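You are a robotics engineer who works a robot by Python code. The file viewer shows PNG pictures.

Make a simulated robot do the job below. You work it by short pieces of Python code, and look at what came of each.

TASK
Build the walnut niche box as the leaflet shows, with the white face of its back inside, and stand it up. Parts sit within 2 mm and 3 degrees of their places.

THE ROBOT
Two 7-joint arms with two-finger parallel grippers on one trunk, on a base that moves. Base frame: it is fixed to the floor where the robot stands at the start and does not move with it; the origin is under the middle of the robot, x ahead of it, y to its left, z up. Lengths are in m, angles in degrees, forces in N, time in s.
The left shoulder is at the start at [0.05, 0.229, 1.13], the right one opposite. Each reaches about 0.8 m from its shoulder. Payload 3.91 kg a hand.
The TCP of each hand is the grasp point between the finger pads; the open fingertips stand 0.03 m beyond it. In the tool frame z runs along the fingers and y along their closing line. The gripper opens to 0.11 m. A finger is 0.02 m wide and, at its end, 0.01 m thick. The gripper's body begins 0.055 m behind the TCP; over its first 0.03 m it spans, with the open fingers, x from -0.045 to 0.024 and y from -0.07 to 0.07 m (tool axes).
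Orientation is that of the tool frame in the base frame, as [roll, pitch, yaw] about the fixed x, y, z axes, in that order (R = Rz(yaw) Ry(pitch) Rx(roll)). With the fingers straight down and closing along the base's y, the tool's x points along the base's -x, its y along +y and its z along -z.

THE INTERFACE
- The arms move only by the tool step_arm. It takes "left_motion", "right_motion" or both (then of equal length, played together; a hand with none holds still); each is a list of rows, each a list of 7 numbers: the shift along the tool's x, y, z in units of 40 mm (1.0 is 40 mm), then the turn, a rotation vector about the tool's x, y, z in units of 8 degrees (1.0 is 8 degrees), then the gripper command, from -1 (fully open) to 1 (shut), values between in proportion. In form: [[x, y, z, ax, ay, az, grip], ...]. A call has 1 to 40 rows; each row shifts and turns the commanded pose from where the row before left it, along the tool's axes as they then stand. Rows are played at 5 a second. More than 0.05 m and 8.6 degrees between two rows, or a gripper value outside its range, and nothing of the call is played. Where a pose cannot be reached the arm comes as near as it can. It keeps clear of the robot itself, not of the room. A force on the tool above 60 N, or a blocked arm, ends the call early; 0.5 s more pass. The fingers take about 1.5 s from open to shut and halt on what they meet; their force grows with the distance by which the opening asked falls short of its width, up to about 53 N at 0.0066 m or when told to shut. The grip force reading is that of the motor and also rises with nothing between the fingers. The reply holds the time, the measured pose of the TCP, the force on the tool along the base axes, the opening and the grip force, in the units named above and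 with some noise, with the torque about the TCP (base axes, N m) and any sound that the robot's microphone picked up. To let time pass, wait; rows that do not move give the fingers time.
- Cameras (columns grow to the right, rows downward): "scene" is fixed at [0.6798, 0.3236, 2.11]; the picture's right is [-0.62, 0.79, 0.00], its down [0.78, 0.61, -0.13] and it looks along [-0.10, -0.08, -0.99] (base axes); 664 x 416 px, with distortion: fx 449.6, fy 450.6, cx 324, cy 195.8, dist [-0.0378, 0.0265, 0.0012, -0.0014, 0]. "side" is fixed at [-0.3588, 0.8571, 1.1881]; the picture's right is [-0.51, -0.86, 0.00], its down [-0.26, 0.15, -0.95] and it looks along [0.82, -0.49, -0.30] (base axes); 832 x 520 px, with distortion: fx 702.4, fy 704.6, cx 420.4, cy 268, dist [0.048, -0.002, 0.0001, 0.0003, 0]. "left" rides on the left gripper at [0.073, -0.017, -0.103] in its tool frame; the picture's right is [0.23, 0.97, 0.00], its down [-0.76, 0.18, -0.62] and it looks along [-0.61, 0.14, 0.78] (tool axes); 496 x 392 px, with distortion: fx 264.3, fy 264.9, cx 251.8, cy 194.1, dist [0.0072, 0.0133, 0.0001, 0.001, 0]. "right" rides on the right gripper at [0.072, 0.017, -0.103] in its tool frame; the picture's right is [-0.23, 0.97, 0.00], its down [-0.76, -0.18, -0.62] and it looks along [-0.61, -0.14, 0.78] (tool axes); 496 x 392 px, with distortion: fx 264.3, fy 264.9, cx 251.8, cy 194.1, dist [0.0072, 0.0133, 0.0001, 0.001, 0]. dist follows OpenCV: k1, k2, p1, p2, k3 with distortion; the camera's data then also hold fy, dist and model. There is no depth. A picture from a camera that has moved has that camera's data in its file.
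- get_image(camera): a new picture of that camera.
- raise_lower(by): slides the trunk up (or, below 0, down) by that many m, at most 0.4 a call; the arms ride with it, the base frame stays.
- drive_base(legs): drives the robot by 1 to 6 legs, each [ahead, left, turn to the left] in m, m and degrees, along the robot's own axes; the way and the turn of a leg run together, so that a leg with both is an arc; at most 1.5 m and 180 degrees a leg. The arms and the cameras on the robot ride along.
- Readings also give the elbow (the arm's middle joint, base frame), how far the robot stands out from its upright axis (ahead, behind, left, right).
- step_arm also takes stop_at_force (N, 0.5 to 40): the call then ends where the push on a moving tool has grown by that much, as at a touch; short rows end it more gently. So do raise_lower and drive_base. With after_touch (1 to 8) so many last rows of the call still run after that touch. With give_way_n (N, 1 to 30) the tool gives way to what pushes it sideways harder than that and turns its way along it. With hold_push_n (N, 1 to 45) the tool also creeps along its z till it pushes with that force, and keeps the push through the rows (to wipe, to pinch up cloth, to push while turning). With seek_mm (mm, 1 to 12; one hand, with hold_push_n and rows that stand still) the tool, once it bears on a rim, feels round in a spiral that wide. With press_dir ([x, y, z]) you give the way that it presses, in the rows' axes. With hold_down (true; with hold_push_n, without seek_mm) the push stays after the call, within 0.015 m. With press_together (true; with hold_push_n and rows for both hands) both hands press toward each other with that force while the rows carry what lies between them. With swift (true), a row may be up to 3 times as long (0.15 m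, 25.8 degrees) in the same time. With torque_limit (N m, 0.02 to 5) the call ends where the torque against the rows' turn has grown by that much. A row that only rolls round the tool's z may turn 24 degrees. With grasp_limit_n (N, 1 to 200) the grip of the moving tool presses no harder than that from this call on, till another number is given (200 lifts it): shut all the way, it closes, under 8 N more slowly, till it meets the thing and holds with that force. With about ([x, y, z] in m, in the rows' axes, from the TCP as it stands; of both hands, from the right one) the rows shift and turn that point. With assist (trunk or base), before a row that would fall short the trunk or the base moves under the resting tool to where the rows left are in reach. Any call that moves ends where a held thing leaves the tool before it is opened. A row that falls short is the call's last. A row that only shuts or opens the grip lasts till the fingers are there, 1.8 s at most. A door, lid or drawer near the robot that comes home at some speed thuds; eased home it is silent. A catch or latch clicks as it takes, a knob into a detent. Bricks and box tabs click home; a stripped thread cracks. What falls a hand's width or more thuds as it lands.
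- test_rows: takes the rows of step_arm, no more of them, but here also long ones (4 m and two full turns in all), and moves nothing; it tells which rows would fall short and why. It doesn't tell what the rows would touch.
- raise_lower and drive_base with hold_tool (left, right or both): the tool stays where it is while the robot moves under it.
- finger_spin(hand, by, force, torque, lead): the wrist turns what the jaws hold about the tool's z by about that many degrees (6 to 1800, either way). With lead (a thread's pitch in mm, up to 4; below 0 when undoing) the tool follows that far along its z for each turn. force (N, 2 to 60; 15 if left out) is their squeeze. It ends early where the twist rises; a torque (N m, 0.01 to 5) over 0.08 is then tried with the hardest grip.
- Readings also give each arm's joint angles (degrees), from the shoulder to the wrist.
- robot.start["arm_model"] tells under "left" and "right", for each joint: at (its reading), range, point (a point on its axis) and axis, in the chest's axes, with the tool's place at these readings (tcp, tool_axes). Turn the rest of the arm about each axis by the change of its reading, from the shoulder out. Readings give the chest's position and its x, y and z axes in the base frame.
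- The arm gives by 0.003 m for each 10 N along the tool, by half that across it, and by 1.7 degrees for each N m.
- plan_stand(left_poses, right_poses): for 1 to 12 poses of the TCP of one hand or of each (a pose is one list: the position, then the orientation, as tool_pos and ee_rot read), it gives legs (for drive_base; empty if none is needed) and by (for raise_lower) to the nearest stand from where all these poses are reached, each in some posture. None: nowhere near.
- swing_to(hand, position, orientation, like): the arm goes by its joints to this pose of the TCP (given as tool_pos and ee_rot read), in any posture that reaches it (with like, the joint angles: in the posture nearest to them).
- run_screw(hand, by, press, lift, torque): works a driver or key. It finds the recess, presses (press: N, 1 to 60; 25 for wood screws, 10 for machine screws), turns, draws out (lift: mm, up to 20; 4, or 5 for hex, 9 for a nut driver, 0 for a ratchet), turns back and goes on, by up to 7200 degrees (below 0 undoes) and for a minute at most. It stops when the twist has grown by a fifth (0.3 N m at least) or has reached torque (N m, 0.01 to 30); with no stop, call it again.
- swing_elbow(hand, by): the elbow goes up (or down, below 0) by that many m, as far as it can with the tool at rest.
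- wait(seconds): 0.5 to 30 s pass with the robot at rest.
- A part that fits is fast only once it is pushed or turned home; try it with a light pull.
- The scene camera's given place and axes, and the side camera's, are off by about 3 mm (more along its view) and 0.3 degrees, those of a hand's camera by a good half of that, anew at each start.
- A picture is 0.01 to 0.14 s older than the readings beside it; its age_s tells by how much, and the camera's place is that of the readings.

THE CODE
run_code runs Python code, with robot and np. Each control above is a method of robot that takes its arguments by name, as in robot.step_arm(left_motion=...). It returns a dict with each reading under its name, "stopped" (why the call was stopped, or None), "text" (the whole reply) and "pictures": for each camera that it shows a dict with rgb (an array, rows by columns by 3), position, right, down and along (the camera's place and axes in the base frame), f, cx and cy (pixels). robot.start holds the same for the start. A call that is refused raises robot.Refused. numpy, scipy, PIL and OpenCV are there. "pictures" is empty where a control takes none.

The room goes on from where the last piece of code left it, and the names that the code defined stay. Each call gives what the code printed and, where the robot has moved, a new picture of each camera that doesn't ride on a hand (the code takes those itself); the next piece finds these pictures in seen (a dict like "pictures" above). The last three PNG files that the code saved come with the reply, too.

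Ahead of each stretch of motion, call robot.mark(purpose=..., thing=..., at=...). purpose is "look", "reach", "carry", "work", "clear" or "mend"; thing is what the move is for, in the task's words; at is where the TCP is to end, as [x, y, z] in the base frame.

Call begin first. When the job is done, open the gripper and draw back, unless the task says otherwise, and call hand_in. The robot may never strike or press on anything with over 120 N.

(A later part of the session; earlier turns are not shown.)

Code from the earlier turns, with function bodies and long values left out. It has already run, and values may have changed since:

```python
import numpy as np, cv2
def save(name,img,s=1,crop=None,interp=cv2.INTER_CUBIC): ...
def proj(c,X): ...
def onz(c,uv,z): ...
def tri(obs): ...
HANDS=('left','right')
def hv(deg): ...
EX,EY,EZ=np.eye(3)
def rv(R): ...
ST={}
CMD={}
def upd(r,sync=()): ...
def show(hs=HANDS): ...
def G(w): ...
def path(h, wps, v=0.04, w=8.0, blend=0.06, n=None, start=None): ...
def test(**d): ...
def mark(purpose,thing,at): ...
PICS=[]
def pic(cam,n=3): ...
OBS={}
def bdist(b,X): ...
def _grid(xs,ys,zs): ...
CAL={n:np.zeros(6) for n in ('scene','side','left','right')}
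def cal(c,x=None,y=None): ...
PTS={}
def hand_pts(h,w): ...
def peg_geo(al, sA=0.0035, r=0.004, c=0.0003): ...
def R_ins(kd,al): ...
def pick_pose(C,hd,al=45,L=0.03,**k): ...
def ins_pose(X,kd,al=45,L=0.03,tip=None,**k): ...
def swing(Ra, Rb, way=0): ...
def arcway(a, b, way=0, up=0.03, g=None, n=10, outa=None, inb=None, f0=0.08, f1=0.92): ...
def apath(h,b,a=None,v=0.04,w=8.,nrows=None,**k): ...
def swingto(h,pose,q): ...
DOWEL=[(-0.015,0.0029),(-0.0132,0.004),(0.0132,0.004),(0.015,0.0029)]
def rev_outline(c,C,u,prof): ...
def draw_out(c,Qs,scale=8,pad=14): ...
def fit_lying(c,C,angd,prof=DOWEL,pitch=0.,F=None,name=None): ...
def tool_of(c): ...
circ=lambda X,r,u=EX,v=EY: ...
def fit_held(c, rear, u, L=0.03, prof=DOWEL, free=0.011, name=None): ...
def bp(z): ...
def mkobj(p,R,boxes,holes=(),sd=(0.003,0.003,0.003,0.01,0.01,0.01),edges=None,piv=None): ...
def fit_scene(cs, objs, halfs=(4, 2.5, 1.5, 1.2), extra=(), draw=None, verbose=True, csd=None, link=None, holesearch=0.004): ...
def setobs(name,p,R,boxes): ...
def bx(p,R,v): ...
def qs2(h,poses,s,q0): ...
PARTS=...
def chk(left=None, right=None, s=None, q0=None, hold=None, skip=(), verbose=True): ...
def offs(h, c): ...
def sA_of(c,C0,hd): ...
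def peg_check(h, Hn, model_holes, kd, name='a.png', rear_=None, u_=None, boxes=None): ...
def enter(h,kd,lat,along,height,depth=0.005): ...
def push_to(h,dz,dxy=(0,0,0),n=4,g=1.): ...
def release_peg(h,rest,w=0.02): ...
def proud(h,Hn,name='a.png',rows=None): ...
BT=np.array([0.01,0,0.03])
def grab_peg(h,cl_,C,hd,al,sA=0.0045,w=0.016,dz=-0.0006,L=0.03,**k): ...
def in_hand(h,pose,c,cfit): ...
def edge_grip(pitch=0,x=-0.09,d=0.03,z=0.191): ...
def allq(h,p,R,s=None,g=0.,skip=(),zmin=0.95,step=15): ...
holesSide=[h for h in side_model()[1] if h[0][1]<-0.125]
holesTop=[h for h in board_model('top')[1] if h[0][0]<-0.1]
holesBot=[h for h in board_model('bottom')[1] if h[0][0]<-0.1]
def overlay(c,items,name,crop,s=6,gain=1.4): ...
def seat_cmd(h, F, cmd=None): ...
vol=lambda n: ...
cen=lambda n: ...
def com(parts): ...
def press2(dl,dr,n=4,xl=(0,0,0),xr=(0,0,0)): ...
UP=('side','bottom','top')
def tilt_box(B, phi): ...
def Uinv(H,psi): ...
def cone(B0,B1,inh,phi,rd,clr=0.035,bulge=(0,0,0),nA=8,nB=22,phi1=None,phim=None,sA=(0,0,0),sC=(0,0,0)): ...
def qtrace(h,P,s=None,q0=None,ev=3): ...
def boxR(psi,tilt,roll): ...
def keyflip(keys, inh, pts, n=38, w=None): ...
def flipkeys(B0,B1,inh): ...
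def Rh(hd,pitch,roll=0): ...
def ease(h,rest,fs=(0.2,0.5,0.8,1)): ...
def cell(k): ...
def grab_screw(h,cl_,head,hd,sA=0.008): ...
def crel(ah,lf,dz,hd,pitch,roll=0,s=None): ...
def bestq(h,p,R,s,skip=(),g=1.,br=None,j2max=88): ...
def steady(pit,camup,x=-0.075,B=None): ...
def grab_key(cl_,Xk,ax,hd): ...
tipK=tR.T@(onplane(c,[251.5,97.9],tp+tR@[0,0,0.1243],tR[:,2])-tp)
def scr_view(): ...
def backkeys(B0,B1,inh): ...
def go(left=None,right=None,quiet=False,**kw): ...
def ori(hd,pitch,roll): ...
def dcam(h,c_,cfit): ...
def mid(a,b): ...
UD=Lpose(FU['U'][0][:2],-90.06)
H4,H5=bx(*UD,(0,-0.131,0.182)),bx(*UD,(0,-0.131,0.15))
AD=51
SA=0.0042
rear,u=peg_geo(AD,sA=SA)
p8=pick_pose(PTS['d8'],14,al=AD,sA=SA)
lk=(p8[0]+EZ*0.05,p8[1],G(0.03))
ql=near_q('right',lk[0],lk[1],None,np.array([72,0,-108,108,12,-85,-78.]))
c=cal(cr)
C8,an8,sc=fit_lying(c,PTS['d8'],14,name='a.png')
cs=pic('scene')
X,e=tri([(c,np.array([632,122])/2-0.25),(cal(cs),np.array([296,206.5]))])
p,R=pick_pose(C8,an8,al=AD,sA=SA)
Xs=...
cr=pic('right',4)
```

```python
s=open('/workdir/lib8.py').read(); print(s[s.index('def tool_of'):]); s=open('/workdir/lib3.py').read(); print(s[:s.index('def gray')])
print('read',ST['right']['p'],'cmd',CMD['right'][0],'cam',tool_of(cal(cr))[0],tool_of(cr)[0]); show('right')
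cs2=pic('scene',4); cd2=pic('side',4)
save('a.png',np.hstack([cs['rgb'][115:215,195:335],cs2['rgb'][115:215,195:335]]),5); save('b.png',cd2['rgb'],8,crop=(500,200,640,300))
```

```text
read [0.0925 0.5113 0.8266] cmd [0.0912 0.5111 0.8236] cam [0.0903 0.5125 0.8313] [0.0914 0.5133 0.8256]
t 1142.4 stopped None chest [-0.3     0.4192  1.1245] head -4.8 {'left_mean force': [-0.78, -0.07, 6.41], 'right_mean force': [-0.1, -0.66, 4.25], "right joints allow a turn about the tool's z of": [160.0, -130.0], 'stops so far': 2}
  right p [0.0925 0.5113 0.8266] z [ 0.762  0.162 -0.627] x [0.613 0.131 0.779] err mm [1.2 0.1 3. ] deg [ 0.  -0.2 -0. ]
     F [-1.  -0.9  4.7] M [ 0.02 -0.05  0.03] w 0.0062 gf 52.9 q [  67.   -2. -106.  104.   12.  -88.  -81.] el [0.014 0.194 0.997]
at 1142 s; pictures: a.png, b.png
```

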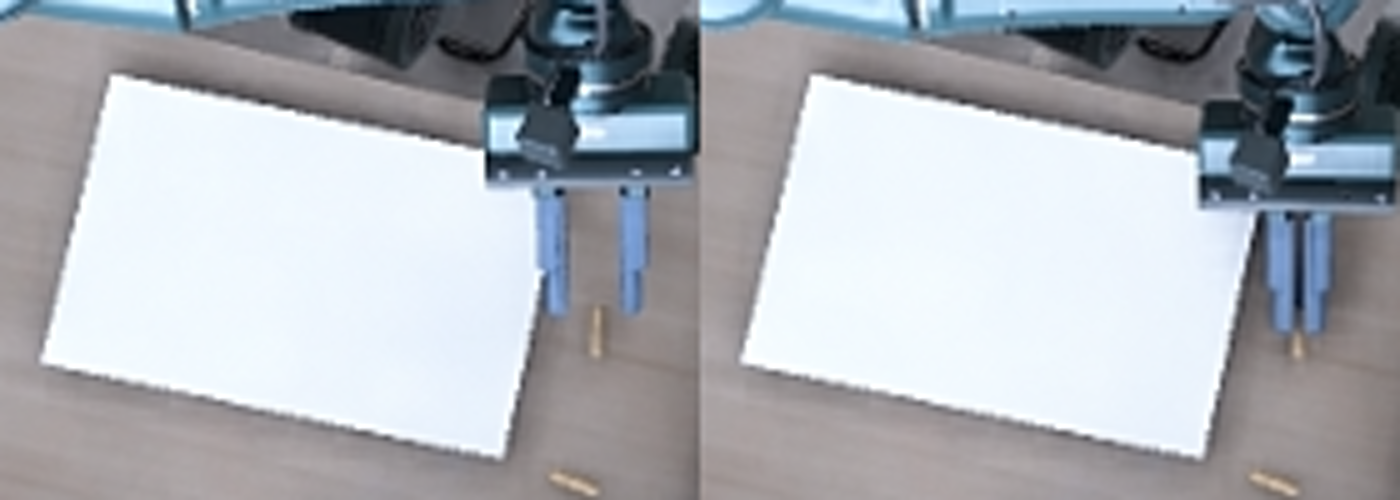

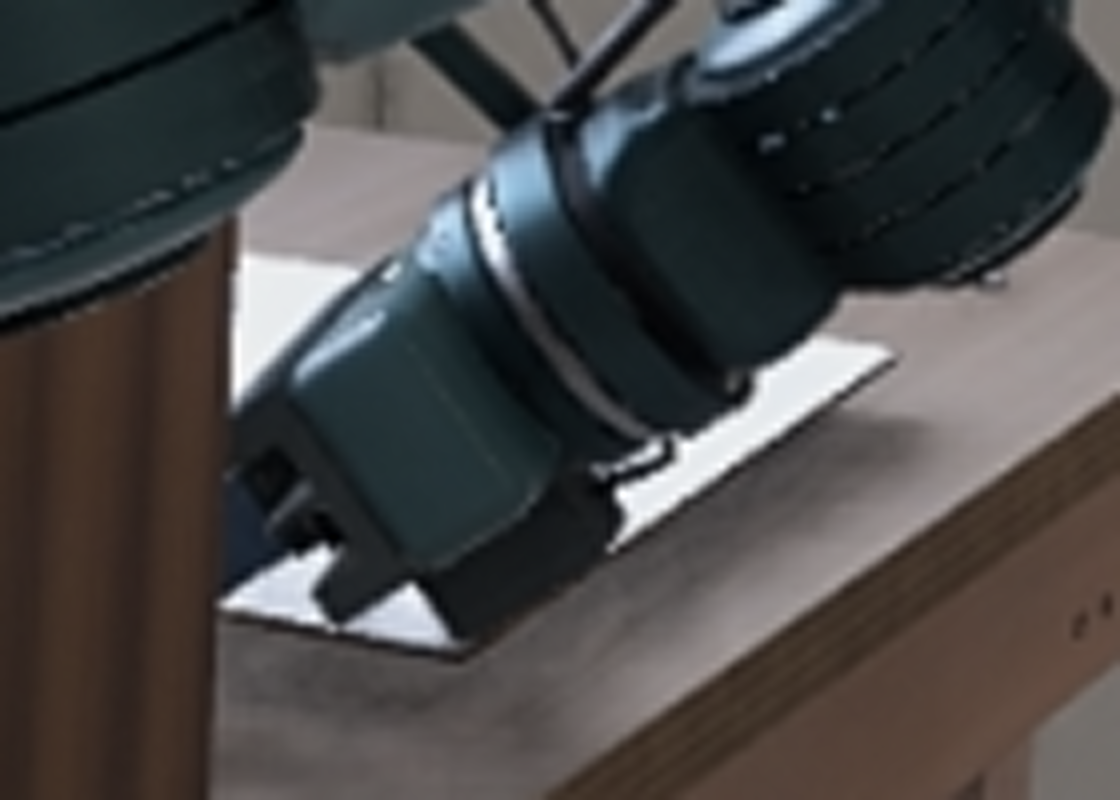

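```python
for n in CAL: print(n,(CAL[n][:3]*1e3).round(2),np.degrees(CAL[n][3:]).round(2))
for h in HANDS:
    D=[];D2=[]
    for p_ in PICS:
        if p_['name']==h: 
            a,Ra=tool_of(p_); b,Rb_=tool_of(cal(p_)); D.append(np.r_[p_['tR'].T@(a-p_['tp'])*1e3,rv(p_['tR'].T@Ra)]); D2.append(np.r_[p_['tR'].T@(b-p_['tp'])*1e3,rv(p_['tR'].T@Rb_)])
    print(h,len(D),'raw',np.mean(D,0).round(2),np.std(D,0).round(2),'cal',np.mean(D2,0).round(2))
```

```text
scene [-0.54 -0.97  5.91] [ 0.02  0.01 -0.13]
side [ 0.61 -0.31 -1.65] [ 0.16 -0.14  0.04]
left [-1.39 -0.13  0.58] [-0.08 -0.2  -0.05]
right [-0.56 -0.27 -5.89] [ 0.13 -0.1  -0.05]
left 85 raw [-0.21  0.01 -0.02  0.   -0.01  0.02] [0.72 0.81 0.9  0.1  0.08 0.09] cal [-0.53 -0.87  0.61 -0.17  0.11 -0.07]
right 50 raw [-0.14  0.12 -0.21  0.01 -0.   -0.03] [1.13 1.05 1.36 0.12 0.06 0.06] cal [ 3.49  0.63 -4.81 -0.08 -0.15 -0.05]
at 1142 s; pictures: none, as the robot has not moved
```

```python
_cal=cal; _tool_of=tool_of
def cal(c,x=None,y=None):
    if 'tool' in c or c.get('caled'): return c
    d=_cal(c,x,y); d['caled']=True
    if c['name'] in HANDS: d['tool']=_tool_of(c)
    return d
def tool_of(c): return c['tool'] if 'tool' in c else _tool_of(c)
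YB={'left':0.,'right':0.}; tipK=tipK+np.array([-0.0003,-0.0005,0.0006])
print(sA_of(cr,C8,an8),BT)
cL=CMD['left']; kd=80
pre=ins_pose(H4+EZ*0.012,kd,al=AD,sA=SA)+(1.,); c0=CMD['right']
for way in (0,1):
    P=[(c0[0]+EZ*0.012,c0[1],1.)]; P+=apath('right',pre,a=P[0],way=way,outa=[0.01,-0.03,0.10],inb=[0,-0.08,0.06],f0=0.15,f1=0.85,w=8.3)
    print(way,swing(c0[1],pre[1],way)[1]); chk(right=P,left=[(cL[0]+[0,0.2,0.05],cL[1],0.)])
```

```text
(np.float64(0.00584136773772898), np.float64(0.002173155763240771), np.float64(-0.0012864479255478845), np.float64(1.1625096705208158)) [0.01 0.   0.03]
0 137.34729524012832
  left n 20 err 0.0774 margin 8 jump 32 j2max 62 q [  75.   62. -106.   27.    4.  107. -117.] el [-0.05  0.89  1.08]
  right n 20 err 0.0000 margin 13 jump 8 j2max 7 q [ 60. -10. -64.  61.  66. -64. -27.] el [0.   0.24 0.98]
   {'l-arm': (0.091, ('upper', 'U1', 19)), 'l-hand': (0.098, ('hand', 'sideL', 0)), 'l-finger': (0.09, ('finger', 'leaflet', 19)), 'r-arm': (0.06, ('wrist', 'back', 0)), 'r-hand': (0.016, ('hand', 'back', 0)), 'r-finger': (0.005, ('finger', 'U2', 19)), 'l-r': (0.175, ('upper', 'wrist', 1))}
1 236.09167593545976
  left n 32 err 0.0774 margin 8 jump 32 j2max 62 q [  75.   62. -106.   27.    4.  107. -117.] el [-0.05  0.89  1.08]
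  right n 32 err 0.2112 margin 2 jump 24 j2max 5 q [  75.    1.  -88.   64.  -98.   47. -170.] el [0.03 0.18 1.05]
   {'l-arm': (0.091, ('upper', 'U1', 31)), 'l-hand': (0.098, ('hand', 'sideL', 0)), 'l-finger': (0.09, ('finger', 'leaflet', 31)), 'r-arm': (0.06, ('wrist', 'back', 0)), 'r-hand': (0.016, ('hand', 'back', 0)), 'r-finger': (0.005, ('finger', 'U2', 31)), 'l-r': (0.175, ('upper', 'wrist', 1))}
at 1142 s; pictures: none, as the robot has not moved
```

```python
rear,u=peg_geo(AD,sA=0.0052); kd=80
pre=ins_pose(H5+EZ*0.012,kd,al=AD,sA=0.0052)+(1.,)
P=[(c0[0]+EZ*0.014,c0[1],1.)]; P+=apath('right',pre,a=P[0],way=0,outa=[0.01,-0.03,0.10],inb=[0,-0.06,0.06],f0=0.15,f1=0.85,w=8.3)
chk(right=P)
if test(right=P):
    mark('carry','dowel',pre[0]); r=go(right=P+[P[-1]]*2)
    cr,d=peg_check('right',H5,[H4,H5],kd)
```

```text
left n 20 err 0.0000 margin 30 jump 1 j2max 60 q [  58.   60.  -77.   58.  -12.   85. -110.] el [-0.06  0.89  1.04]
  right n 20 err 0.0000 margin 15 jump 6 j2max 6 q [ 56.  -8. -63.  71.  60. -67. -21.] el [-0.01  0.22  0.96]
   {'l-arm': (0.043, ('wrist', 'leaflet', 0)), 'l-hand': (0.016, ('hand', 'leaflet', 19)), 'l-finger': (-0.009, ('finger', 'U2', 0)), 'r-arm': (0.062, ('wrist', 'back', 0)), 'r-hand': (0.018, ('hand', 'back', 0)), 'r-finger': (0.011, ('finger', 'table', 0)), 'l-r': (0.078, ('finger', 'finger', 19))}
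test(20 rows): every row is in reach
t 1147.1 stopped None chest [-0.2998  0.4192  1.1245] head -4.8 {'left_mean force': [-1.94, -1.02, 6.58], 'right_mean force': [0.53, 0.83, -0.44], "right joints allow a turn about the tool's z of": [70.0, -150.0], 'stops so far': 2}
  right p [0.1735 0.5893 0.8731] z [ 0.115  0.62  -0.776] x [-0.129 -0.765 -0.631] err mm [ 0.1 -0.9  1. ] deg [ 0.  -0.5  0.1]
     F [0.  0.3 0.1] M [-0.04  0.04 -0.05] w 0.0062 gf 53.3 q [ 48. -13. -51.  71.  48. -75. -27.] el [-0.031  0.254  0.936]
  hole [0.2094 0.6127 0.8183] seen at [-3.5 -2.9  0. ] r 0.0036 ct 49
  hole [0.1774 0.6128 0.8183] seen at [-3.4 -3.   0. ] r 0.0035 ct 39
  tip [0.1775 0.6115 0.83  ] hole [0.174  0.6097 0.8183] lat 3.1 along -2.3 height 11.7 axis [ 0.008 -0.001 -1.   ] CMD tip [0.1774 0.6128 0.8303] read tip [0.1778 0.6119 0.8313]
at 1147 s; pictures: scene, side, a.png
```

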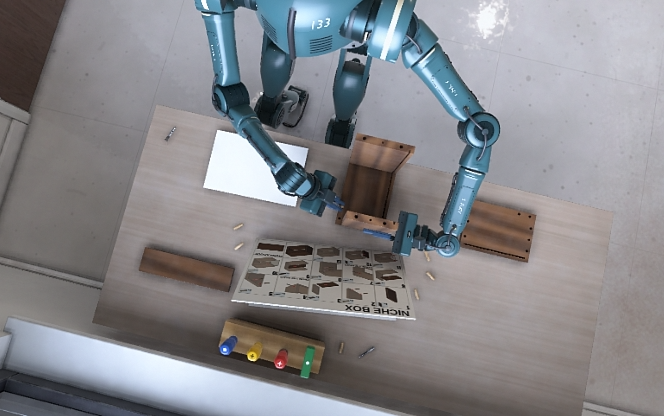

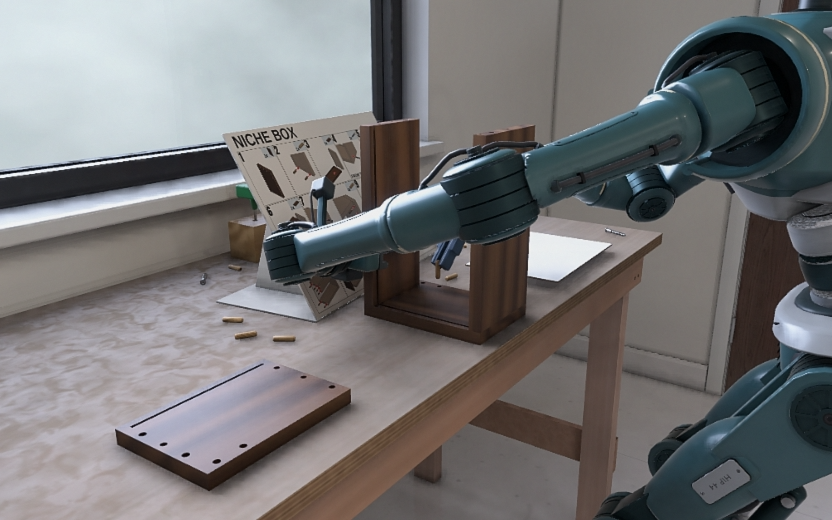

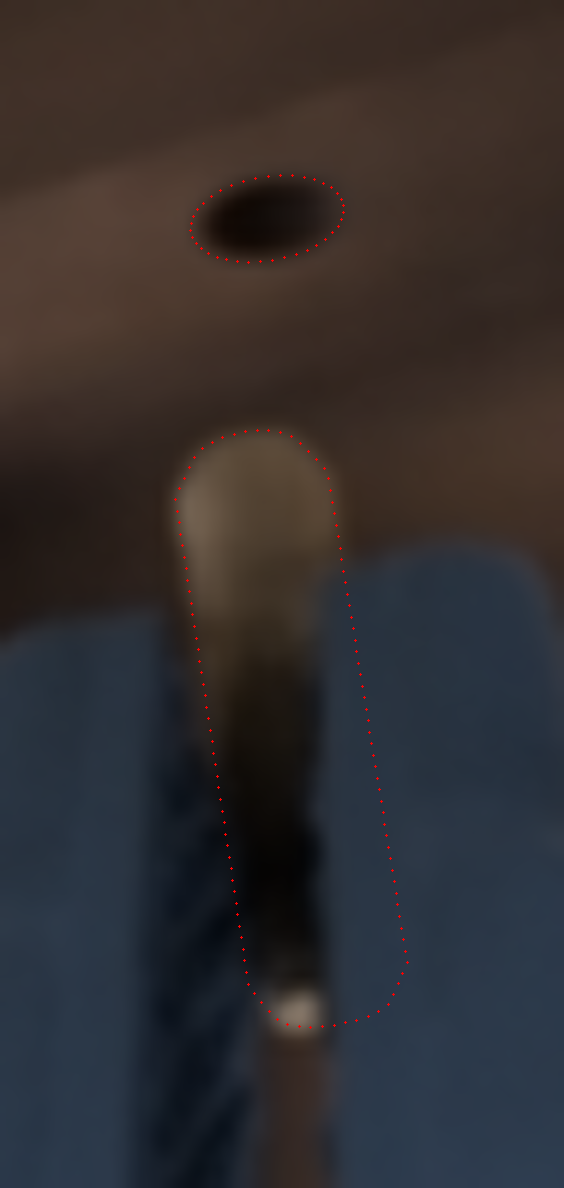

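```python
def fitU(B,parts=UP,cams=('left','right','side','scene'),holes=None,halfs=(6,4,2.5,1.5),draw=None,sd=(0.003,0.003,0.0003,0.002,0.002,0.01),piv=(0,-0.131,0.166),pics=None):
    cs_=pics or [pic(n,4) for n in cams]
    Um=mkobj(*B,[PARTS[n] for n in parts],holes=holesSide+holesBot+holesTop if holes is None else holes,piv=piv,sd=sd)
    FU,cc=fit_scene(cs_,{'U':Um},halfs=halfs,draw=draw); return FU['U'],cs_,cc
Un,cs_,cc=fitU(UD,draw=[None,'b.png',None,None]); print(Un[0],rv(Un[1]@UD[1].T)); H5n=bx(*Un,(0,-0.131,0.15)); print(H5n)
tp,tR=tool_of(cs_[1]); tip=tp+cc[1]['position']-cal(cs_[1])['position']+tR@(rear+0.03*u); d=H5n-tip; print('tip',tip,'lat %.1f along %.1f h %.1f'%(d@hv(kd+90)*1e3,d@hv(kd)*1e3,-d[2]*1e3))
save('a.png',draw_out(cc[2],[rev_outline(cc[2],tip+EZ*0.015,-EZ,DOWEL)[0],proj(cc[2],circ(H5n,0.004))],scale=16))
```

```text
U moved [-2.2 -1.2  0. ] [-0.06  0.1  -0.09] sd [0.5 0.5 0.3] [0.04 0.03 0.04]
 cams [('left', [-0.2, 0.4, -0.5]), ('right', [0.6, 0.1, 0.8]), ('side', [-0.1, -0.1, 0.1]), ('scene', [-0.3, -0.5, -0.8])]
 fits [('left', 'U', 60, 0.6), ('right', 'U', 79, 0.2), ('side', 'U', 58, 0.3), ('scene', 'U', 51, 0.3)]
[0.0256 0.743  0.8184] [-0.0612  0.1035 -0.0917]
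[0.1752 0.6116 0.8183]
tip [0.1781 0.6116 0.8307] lat 2.9 along -0.5 h 12.4
at 1147 s; pictures: b.png, a.png
```

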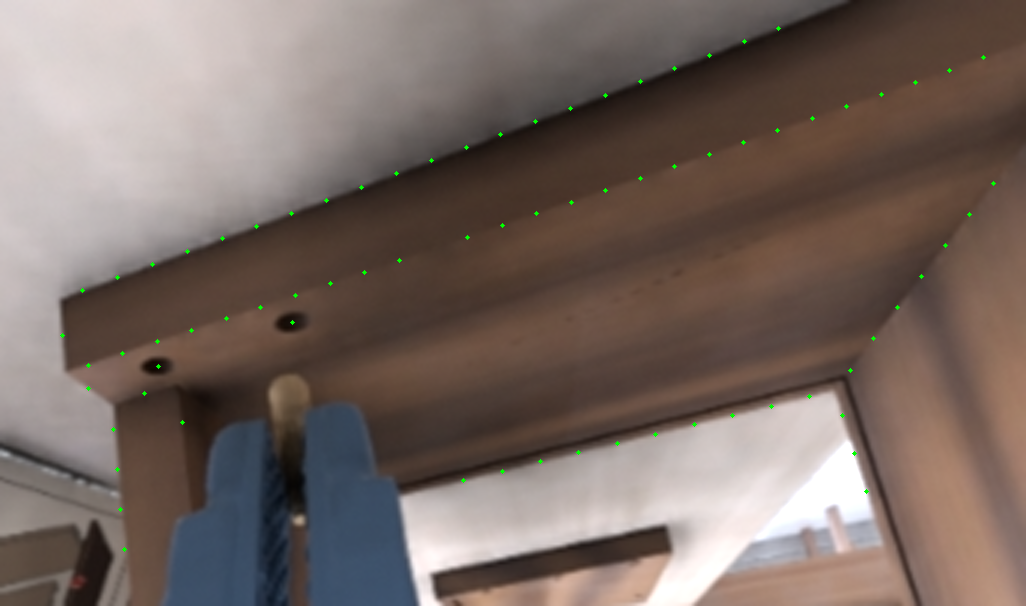

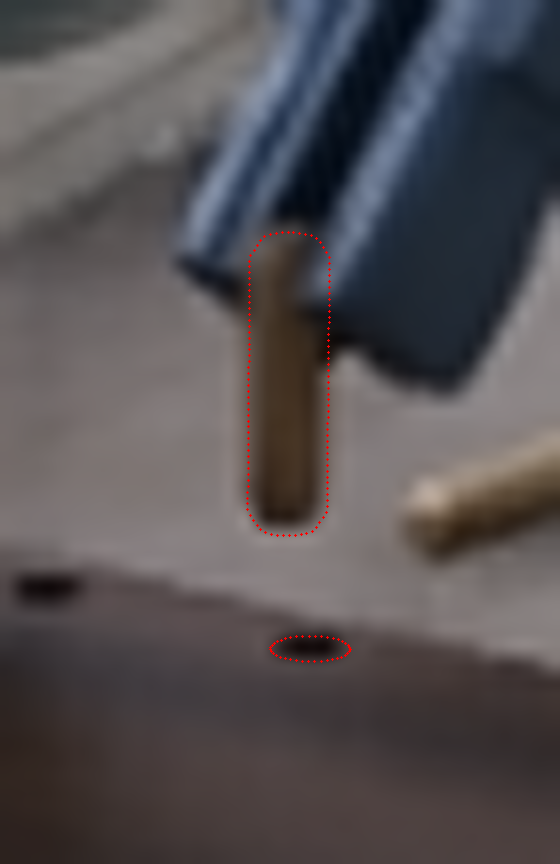

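```python
UD=Un; setobs('U',*UD,[PARTS[n] for n in UP]); H4,H5=bx(*UD,(0,-0.131,0.182)),bx(*UD,(0,-0.131,0.15))
mark('work','dowel',CMD['right'][0]-EZ*0.024); face,Fm=enter('right',kd,0.0029,-0.0009,0.0126)
```

```text
t 1148.8 stopped None chest [-0.2999  0.4191  1.1245] head -4.8 {'left_mean force': [-1.61, -1.04, 6.54], 'right_mean force': [1.36, 0.91, 3.48], "right joints allow a turn about the tool's z of": [70.0, -150.0], 'stops so far': 2}
  right p [0.1727 0.59   0.8572] z [ 0.112  0.621 -0.776] x [-0.132 -0.765 -0.631] err mm [2.3 0.2 2.7] deg [ 0.1 -0.2  0. ]
     F [2.2 1.9 3.2] M [ 0.09 -0.04 -0.04] w 0.0062 gf 53.2 q [ 46. -12. -52.  71.  48. -73. -28.] el [-0.037  0.25   0.927]
F lat -1.5 along 0.5 up 3.5
at 1149 s; pictures: scene, side
```

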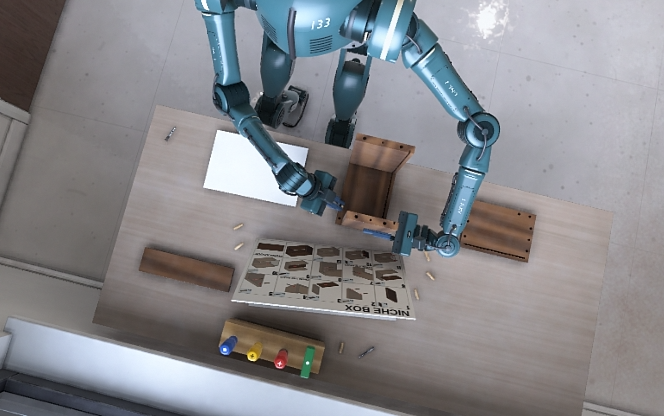

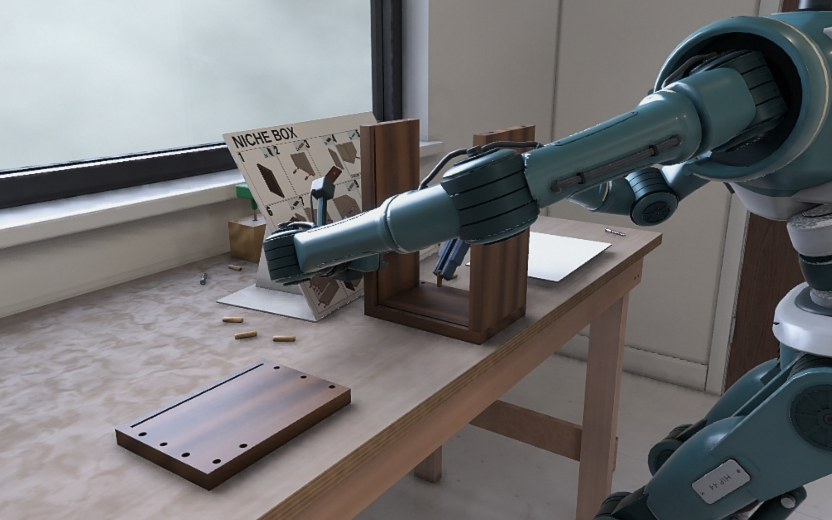

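```python
z0=ST['right']['p'][2]; Fm=push_to('right',0.011,dxy=(0.001,0.0003,0)); print((z0-ST['right']['p'][2])*1e3)
cr=pic('right',3); save('a.png',cr['rgb']*1.4,6,crop=(180,70,320,200))
```

```text
F [-2.4 -6.1 14. ] p [0.1719 0.5899 0.8523] M [ 0.17 -0.02  0.  ] w 0.0062 cmd [0.1714 0.5901 0.8435] None {}
4.9000000000000155
at 1150 s; pictures: scene, side, a.png
```

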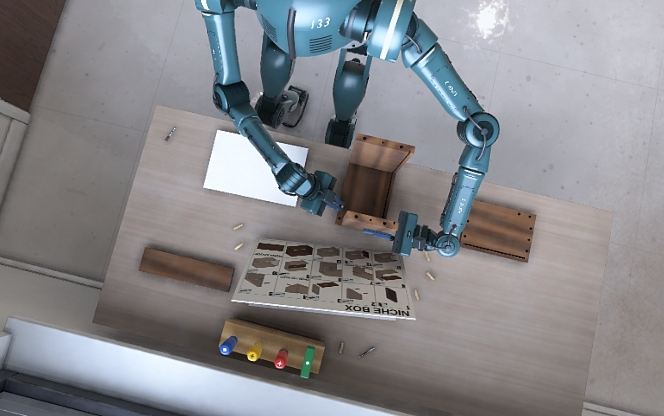

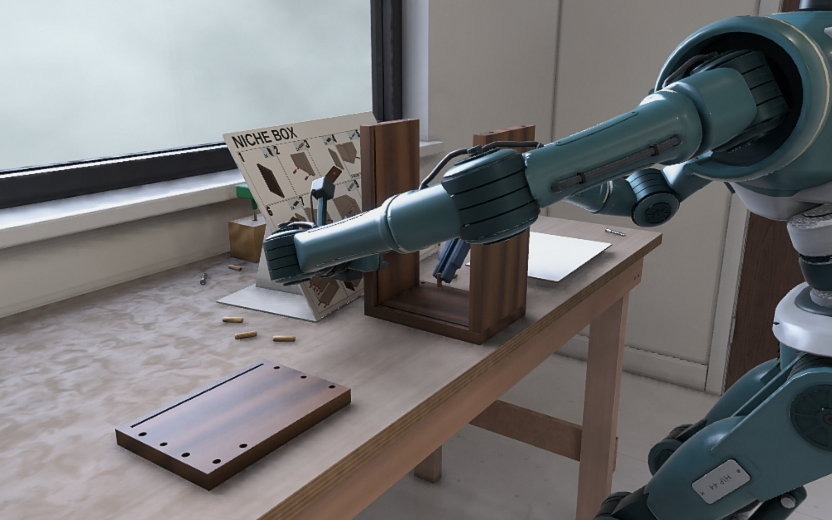

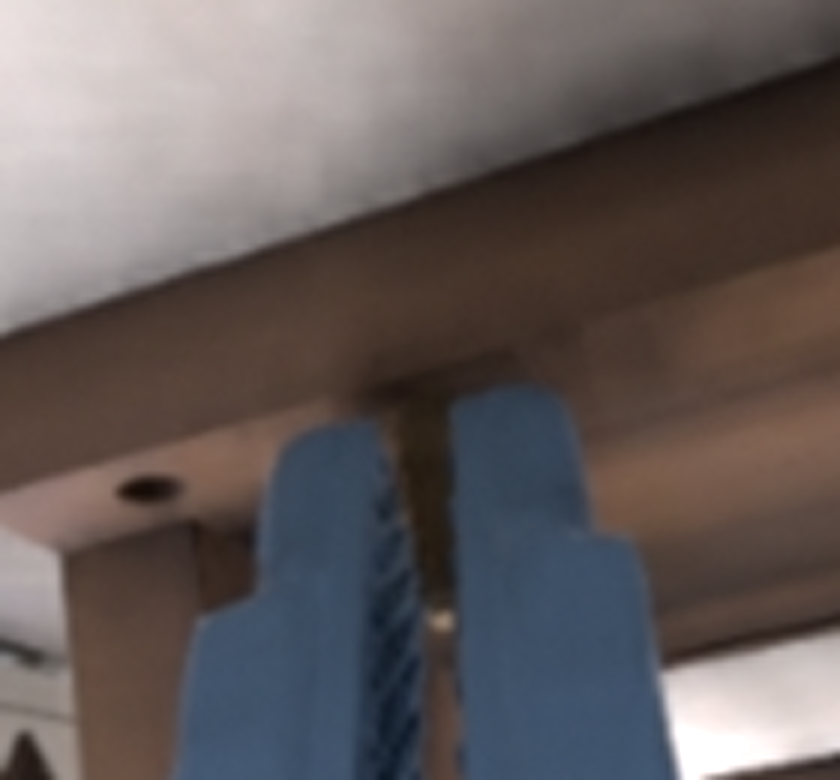

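```python
Fm=push_to('right',0.0125,dxy=(-0.0015,-0.004,0)); print((z0-ST['right']['p'][2])*1e3)
cr=pic('right',3); cd=pic('side',5); save('a.png',cr['rgb']*1.4,6,crop=(180,70,320,200)); save('b.png',cd['rgb']*1.4,16,crop=(410,255,470,300))
```

```text
F [ 0.7 -0.2 24.3] p [0.1706 0.5885 0.8462] M [ 0.5  -0.13 -0.02] w 0.0062 cmd [0.1699 0.5861 0.831 ] None {}
11.00000000000001
at 1151 s; pictures: scene, side, a.png, b.png
```

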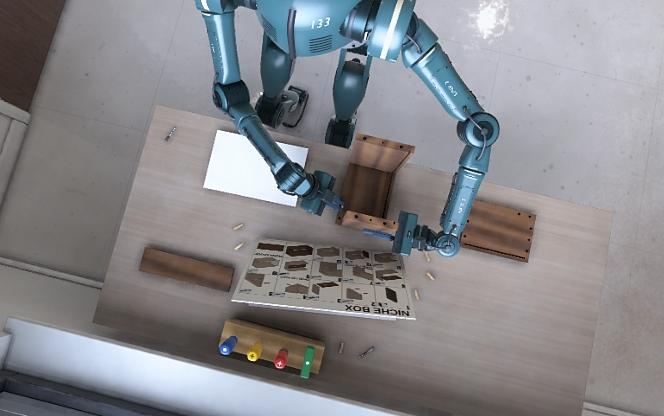

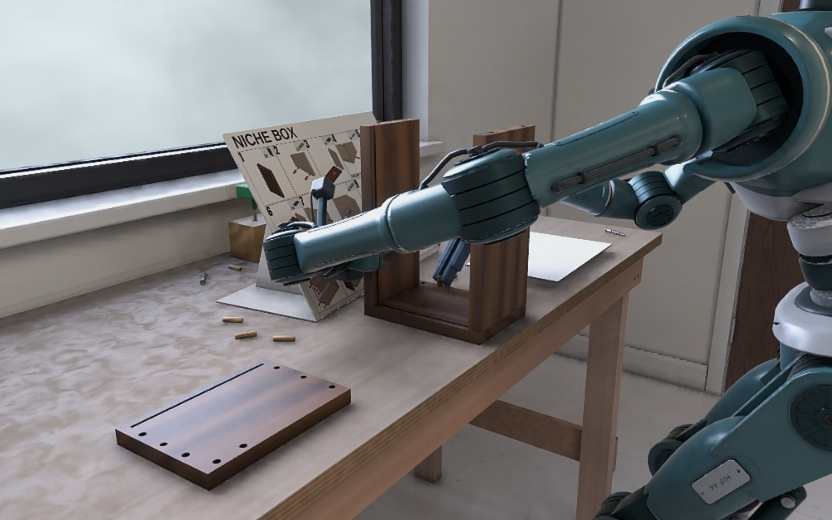

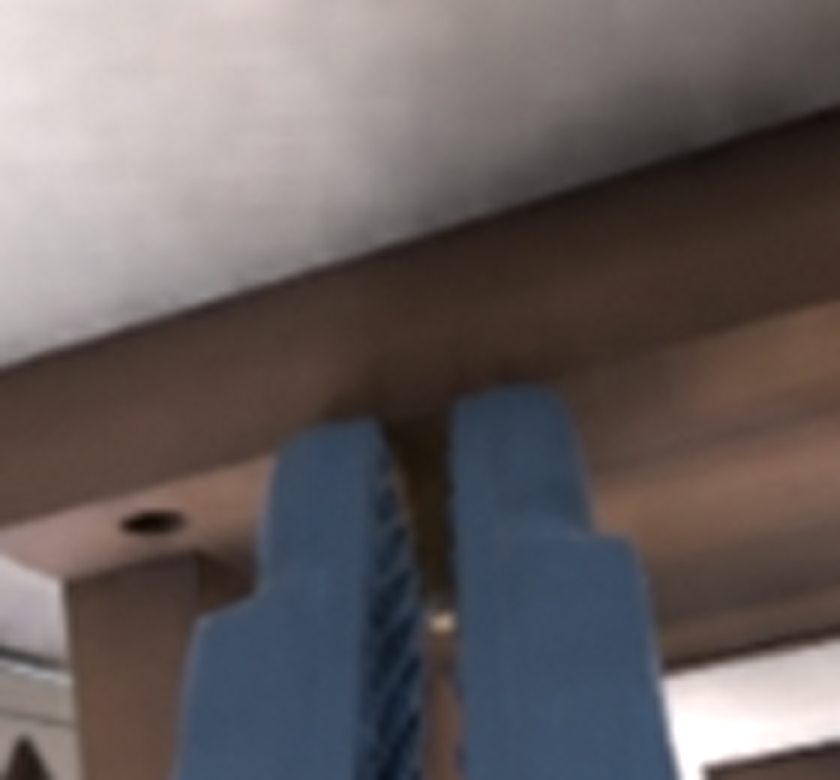

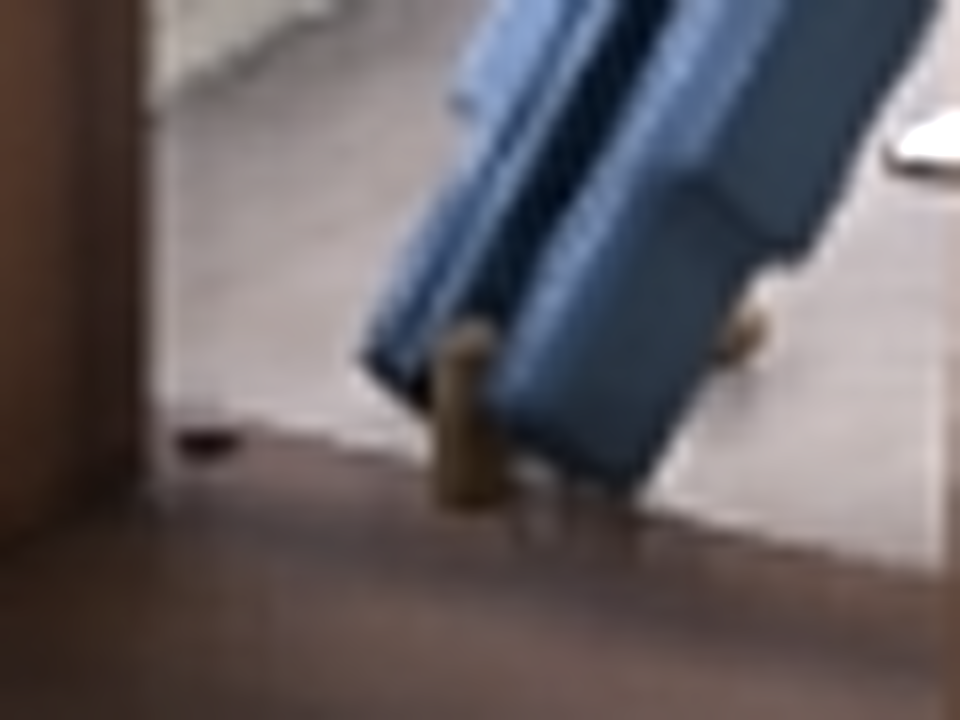

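```python
rest=np.array([0.1714,0.5893,0.8465]); P=release_peg('right',rest,w=0.02)
p7=pick_pose(PTS['d7'],84,al=AD,sA=0.004); lk=(p7[0]+EZ*0.05,p7[1],G(0.03))
o=(P[-1][0]+EZ*0.02-hv(kd)*0.012,P[-1][1],G(0.022))
for way in (0,1):
    PP=P+path('right',[o]+arcway(o,lk,way=way,outa=[0,-0.05,0.04],inb=[0,-0.01,0.05],f0=0.1,f1=0.9),start=P[-1],w=8.3,blend=0.01)
    print(way,swing(o[1],lk[1],way)[1]); chk(right=PP)
```

```text
0 177.58357063538048
  left n 29 err 0.0000 margin 30 jump 1 j2max 60 q [  58.   60.  -77.   58.  -12.   85. -110.] el [-0.06  0.89  1.04]
  right n 29 err 0.0000 margin 13 jump 8 j2max 7 q [ 49.   6. -51.  77.  73. -66. 138.] el [-0.03  0.15  0.93]
   {'l-arm': (0.043, ('wrist', 'leaflet', 0)), 'l-hand': (0.016, ('hand', 'leaflet', 28)), 'l-finger': (-0.007, ('finger', 'U2', 0)), 'r-arm': (0.065, ('upper', 'back', 0)), 'r-hand': (0.031, ('hand', 'back', 0)), 'r-finger': (-0.0, ('finger', 'U', 2)), 'l-r': (0.087, ('finger', 'finger', 4))}
1 183.25943581964776
  left n 30 err 0.0000 margin 30 jump 1 j2max 60 q [  58.   60.  -77.   58.  -12.   85. -110.] el [-0.06  0.89  1.04]
  right n 30 err 0.3239 margin 2 jump 12 j2max 21 q [  53.   21.  -63.   81.   80.  -51. -170.] el [-0.04  0.07  0.96]
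   {'l-arm': (0.043, ('wrist', 'leaflet', 0)), 'l-hand': (0.016, ('hand', 'leaflet', 29)), 'l-finger': (-0.007, ('finger', 'U2', 0)), 'r-arm': (0.065, ('upper', 'back', 0)), 'r-hand': (0.031, ('hand', 'back', 0)), 'r-finger': (-0.0, ('finger', 'U', 2)), 'l-r': (0.087, ('finger', 'finger', 4))}
at 1151 s; pictures: none, as the robot has not moved
```

```python
PP=P+path('right',[o]+arcway(o,lk,way=0,outa=[0,-0.05,0.04],inb=[0,-0.01,0.05],f0=0.1,f1=0.9),start=P[-1],w=8.3,blend=0.01)
if test(right=PP+path('right',[p7],start=lk)):
    mark('reach','dowel',p7[0]); r=go(right=PP+[PP[-1]]*2)
    cr=proud('right',H5,'b.png'); c=cal(cr); C7,an7,sc=fit_lying(c,PTS['d7'],84,name='a.png'); print(C7,an7,sc); save('c.png',cr['rgb'],2)
```

```text
test(32 rows): every row is in reach
t 1157.8 stopped None chest [-0.3005  0.4193  1.1245] head -4.8 {'left_mean force': [-1.52, -0.76, 6.48], 'right_mean force': [0.6, 0.05, -0.4], "right joints allow a turn about the tool's z of": [50.0, -310.0], 'stops so far': 2}
  right p [0.2021 0.4964 0.8769] z [ 0.081  0.775 -0.627] x [0.064 0.623 0.779] err mm [-1.   0.5 -0.4] deg [ 0.2 -0.1  0.1]
     F [ 0.  -0.2  0.6] M [0.04 0.   0.01] w 0.03 gf 0.0 q [ 35. -12. -23.  78.  48. -86. 127.] el [-0.072  0.244  0.889]
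proud 17.0 base [0.1 0.5] lean [-0.8 -0.4]
[0.2065 0.5232 0.8043] 85.26064020407198 6.079282283782959
at 1158 s; pictures: scene, side, b.png, a.png, c.png
```

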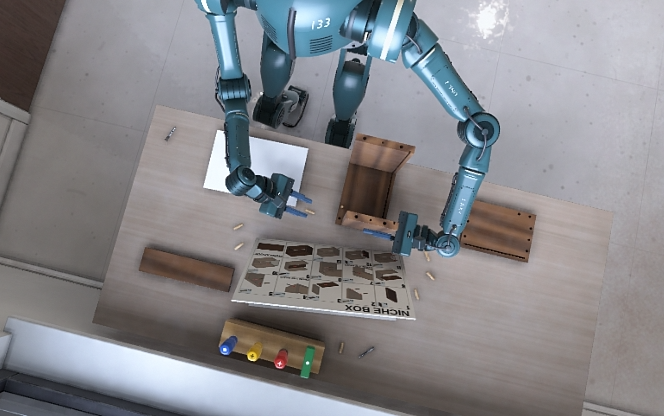

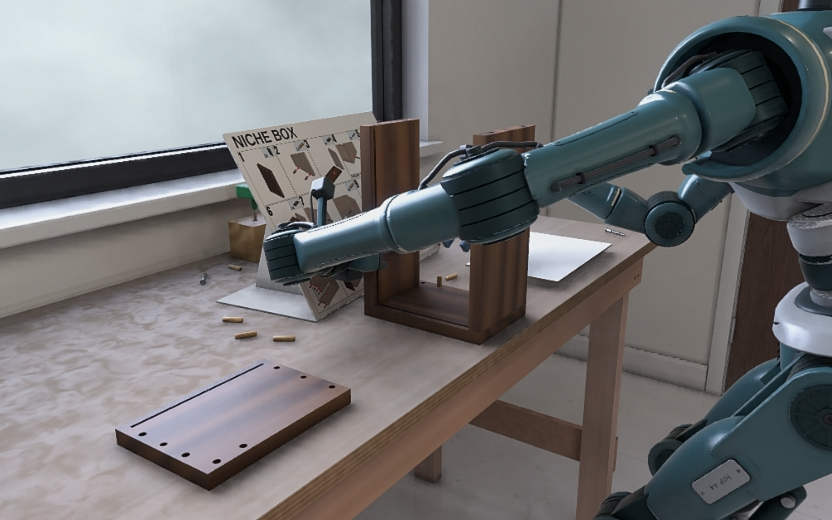

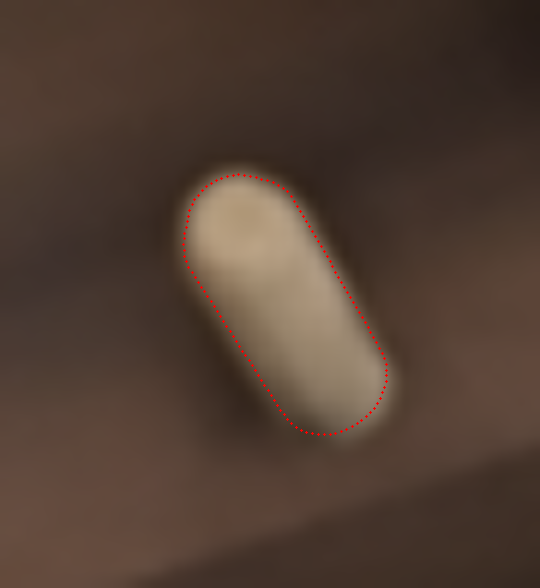

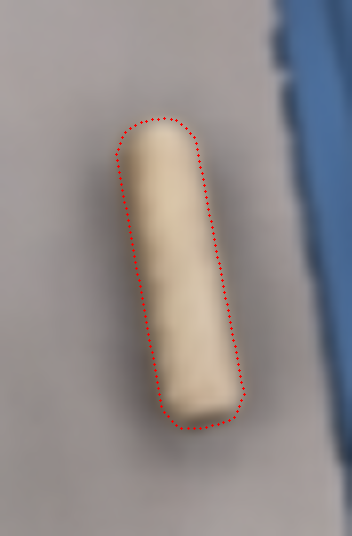

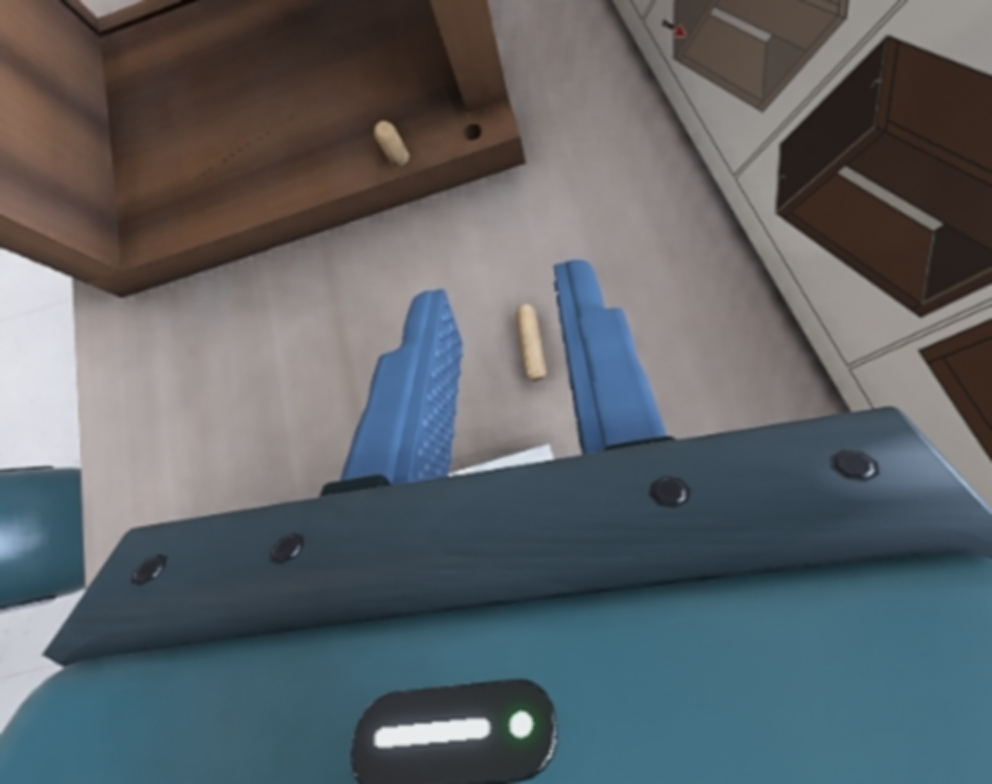

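```python
mark('reach','dowel',p7[0]); r=robot.swing_elbow(hand='right',by=0.11); upd(r); show('right')
cr=pic('right',4); c=cal(cr); C7,an7,sc=fit_lying(c,C7,an7); print(C7,an7,offs('right',cr))
r=grab_peg('right',cr,C7,an7,AD,sA=0.0042,w=0.016); print(ST['right']['el'])
cr=pic('right',4); rear,u=peg_geo(AD,sA=0.0042); tipD,uD=fit_held(cr,rear,u,name='a.png')
```

```text
t 1159.5 stopped None chest [-0.3005  0.4193  1.125 ] head -4.8 {'stops so far': 2}
  right p [0.2042 0.4943 0.8771] z [ 0.083  0.775 -0.627] x [0.064 0.623 0.779] err mm [ 1.1 -1.5 -0.2] deg [ 0.2 -0.1 -0. ]
     F [-0.5 -0.1  0.5] M [0.   0.01 0.  ] w 0.03 gf 0.0 q [ 66.  14. -78.  78.  95. -47. 140.] el [0.007 0.107 1.002]
[0.2073 0.5234 0.8043] 85.21158109743249 [-0.0008  0.0001  0.0005]
grab F [ 0.2 -0.6 -0.2] w 0.006 corner z -0.0002 None
[-0.0008  0.1231  0.9745]
held: lean 1.4 deg axial -0.6 lateral -0.1 mm
at 1162 s; pictures: scene, side, a.png
```

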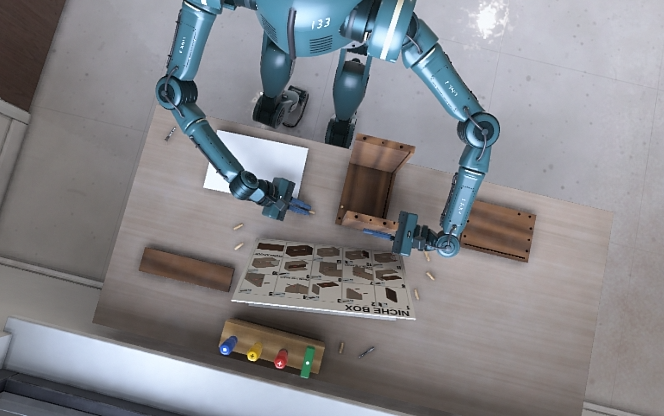

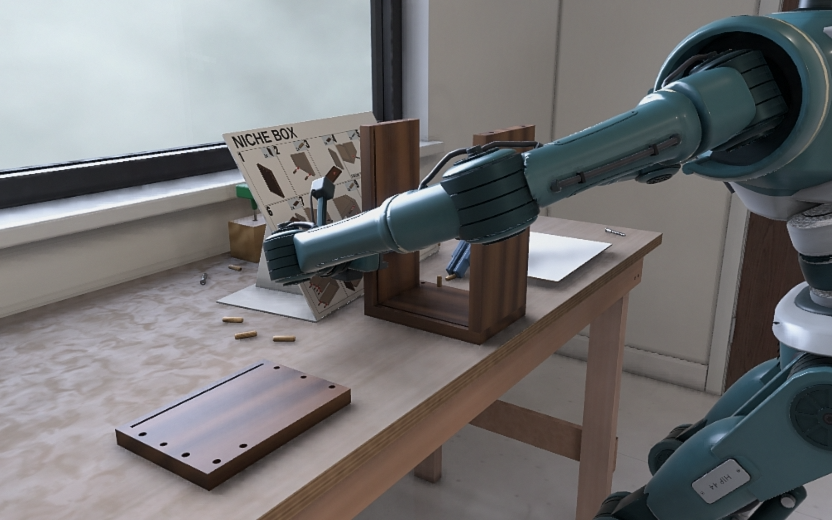

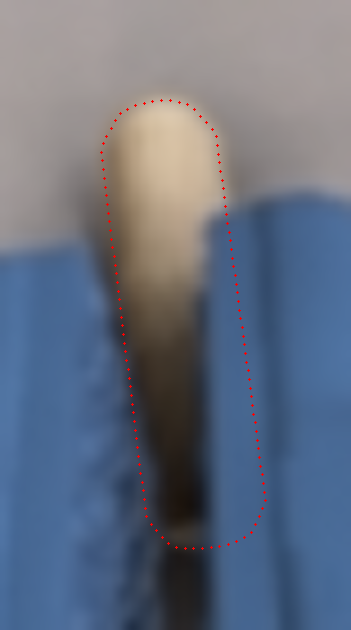

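```python
u=uD; rear=tipD-0.03*u; kd=80; Ri=R_ins(kd,AD); c0=CMD['right']
pre=(H4+EZ*0.012-Ri@tipD+[0,-0.001,0],Ri,1.); pre2=(pre[0]+[0,-0.018,0.012],Ri,1.)
for way in (0,1):
    P=[(c0[0]+EZ*0.014,c0[1],1.)]; P+=path('right',arcway(P[0],pre2,way=way,outa=[0,-0.01,0.08],inb=[0,-0.04,0.04],f0=0.15,f1=0.95),start=P[0],w=8.3); P+=[mid(pre2,pre),pre]
    if qs2('right',P,None,ST['right']['q']): break
print(way); chk(right=P)
if test(right=P):
    mark('carry','dowel',pre[0]); r=go(right=P+[P[-1]]*2)
    cr,d=peg_check('right',H4,[H4],kd)
    def joint_check(h,B,hole,kd,tipD,parts=UP,holes=None,name='b.png'):
        Un,cs_,cc=fitU(B,parts=parts,holes=holes,halfs=(4,2.5,1.5),sd=(0.001,0.001,0.0003,0.001,0.001,0.003),piv=hole); i=0 if h=='left' else 1
        tp,tR=tool_of(cs_[i]); tip=tp+cc[i]['position']-cal(cs_[i])['position']+tR@tipD; Hn=bx(*Un,hole); d=Hn-tip
        print('joint: lat %.1f along %.1f h %.1f'%(d@hv(kd+90)*1e3,d@hv(kd)*1e3,-d[2]*1e3))
        save(name,draw_out(cc[2],[rev_outline(cc[2],tip+EZ*0.015,-EZ,DOWEL)[0],proj(cc[2],circ(Hn,0.004))],scale=16)); return Un,d
    Un,d=joint_check('right',UD,(0,-0.131,0.182),kd,tipD,holes=holesSide[:1]+holesBot+holesTop)
```

```text
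0
  left n 26 err 0.0000 margin 30 jump 1 j2max 60 q [  58.   60.  -77.   58.  -12.   85. -110.] el [-0.06  0.89  1.04]
  right n 26 err 0.0000 margin 17 jump 8 j2max 13 q [ 70.  -6. -80.  62.  81. -54. -23.] el [0.02 0.22 1.02]
   {'l-arm': (0.043, ('wrist', 'leaflet', 0)), 'l-hand': (0.016, ('hand', 'leaflet', 25)), 'l-finger': (-0.007, ('finger', 'U2', 0)), 'r-arm': (0.057, ('wrist', 'back', 0)), 'r-hand': (0.022, ('hand', 'back', 0)), 'r-finger': (0.006, ('finger', 'U2', 25)), 'l-r': (0.075, ('finger', 'finger', 25))}
test(26 rows): every row is in reach
t 1167.6 stopped None chest [-0.2999  0.4181  1.1248] head -4.8 {'left_mean force': [-1.42, -1.06, 6.01], 'right_mean force': [-0.05, 0.57, -0.26], "right joints allow a turn about the tool's z of": [200.0, -150.0], 'stops so far': 2}
  right p [0.2042 0.5887 0.8718] z [ 0.108  0.617 -0.779] x [-0.132 -0.768 -0.627] err mm [ 0.5  0.9 -0.7] deg [-0.2 -0.   0.2]
     F [0.8 0.4 0. ] M [0.02 0.   0.  ] w 0.006 gf 52.9 q [ 72.  -6. -84.  62.  85. -52. -23.] el [0.029 0.216 1.034]
  hole [0.2072 0.6115 0.8183] seen at [-1.6 -3.9  0. ] r 0.0034 ct 34
  tip [0.2064 0.6107 0.8285] hole [0.2056 0.6077 0.8183] lat 0.3 along -3.1 height 10.2 axis [-0.023 -0.001 -1.   ] CMD tip [0.2072 0.6105 0.8303] read tip [0.2077 0.6113 0.8295]
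U moved [-0.2 -0.2 -0.1] [-0.03 -0.   -0.07] sd [0.4 0.4 0.3] [0.03 0.03 0.04]
 cams [('left', [-0.3, 0.1, -0.5]), ('right', [0.8, 0.5, 1.6]), ('side', [-0.3, -0.1, -0.0]), ('scene', [-0.3, -0.7, -0.8])]
 fits [('left', 'U', 60, 0.5), ('right', 'U', 63, 0.2), ('side', 'U', 57, 0.3), ('scene', 'U', 49, 0.4)]
joint: lat 0.2 along 0.2 h 11.9
at 1168 s; pictures: scene, side, a.png, b.png
```

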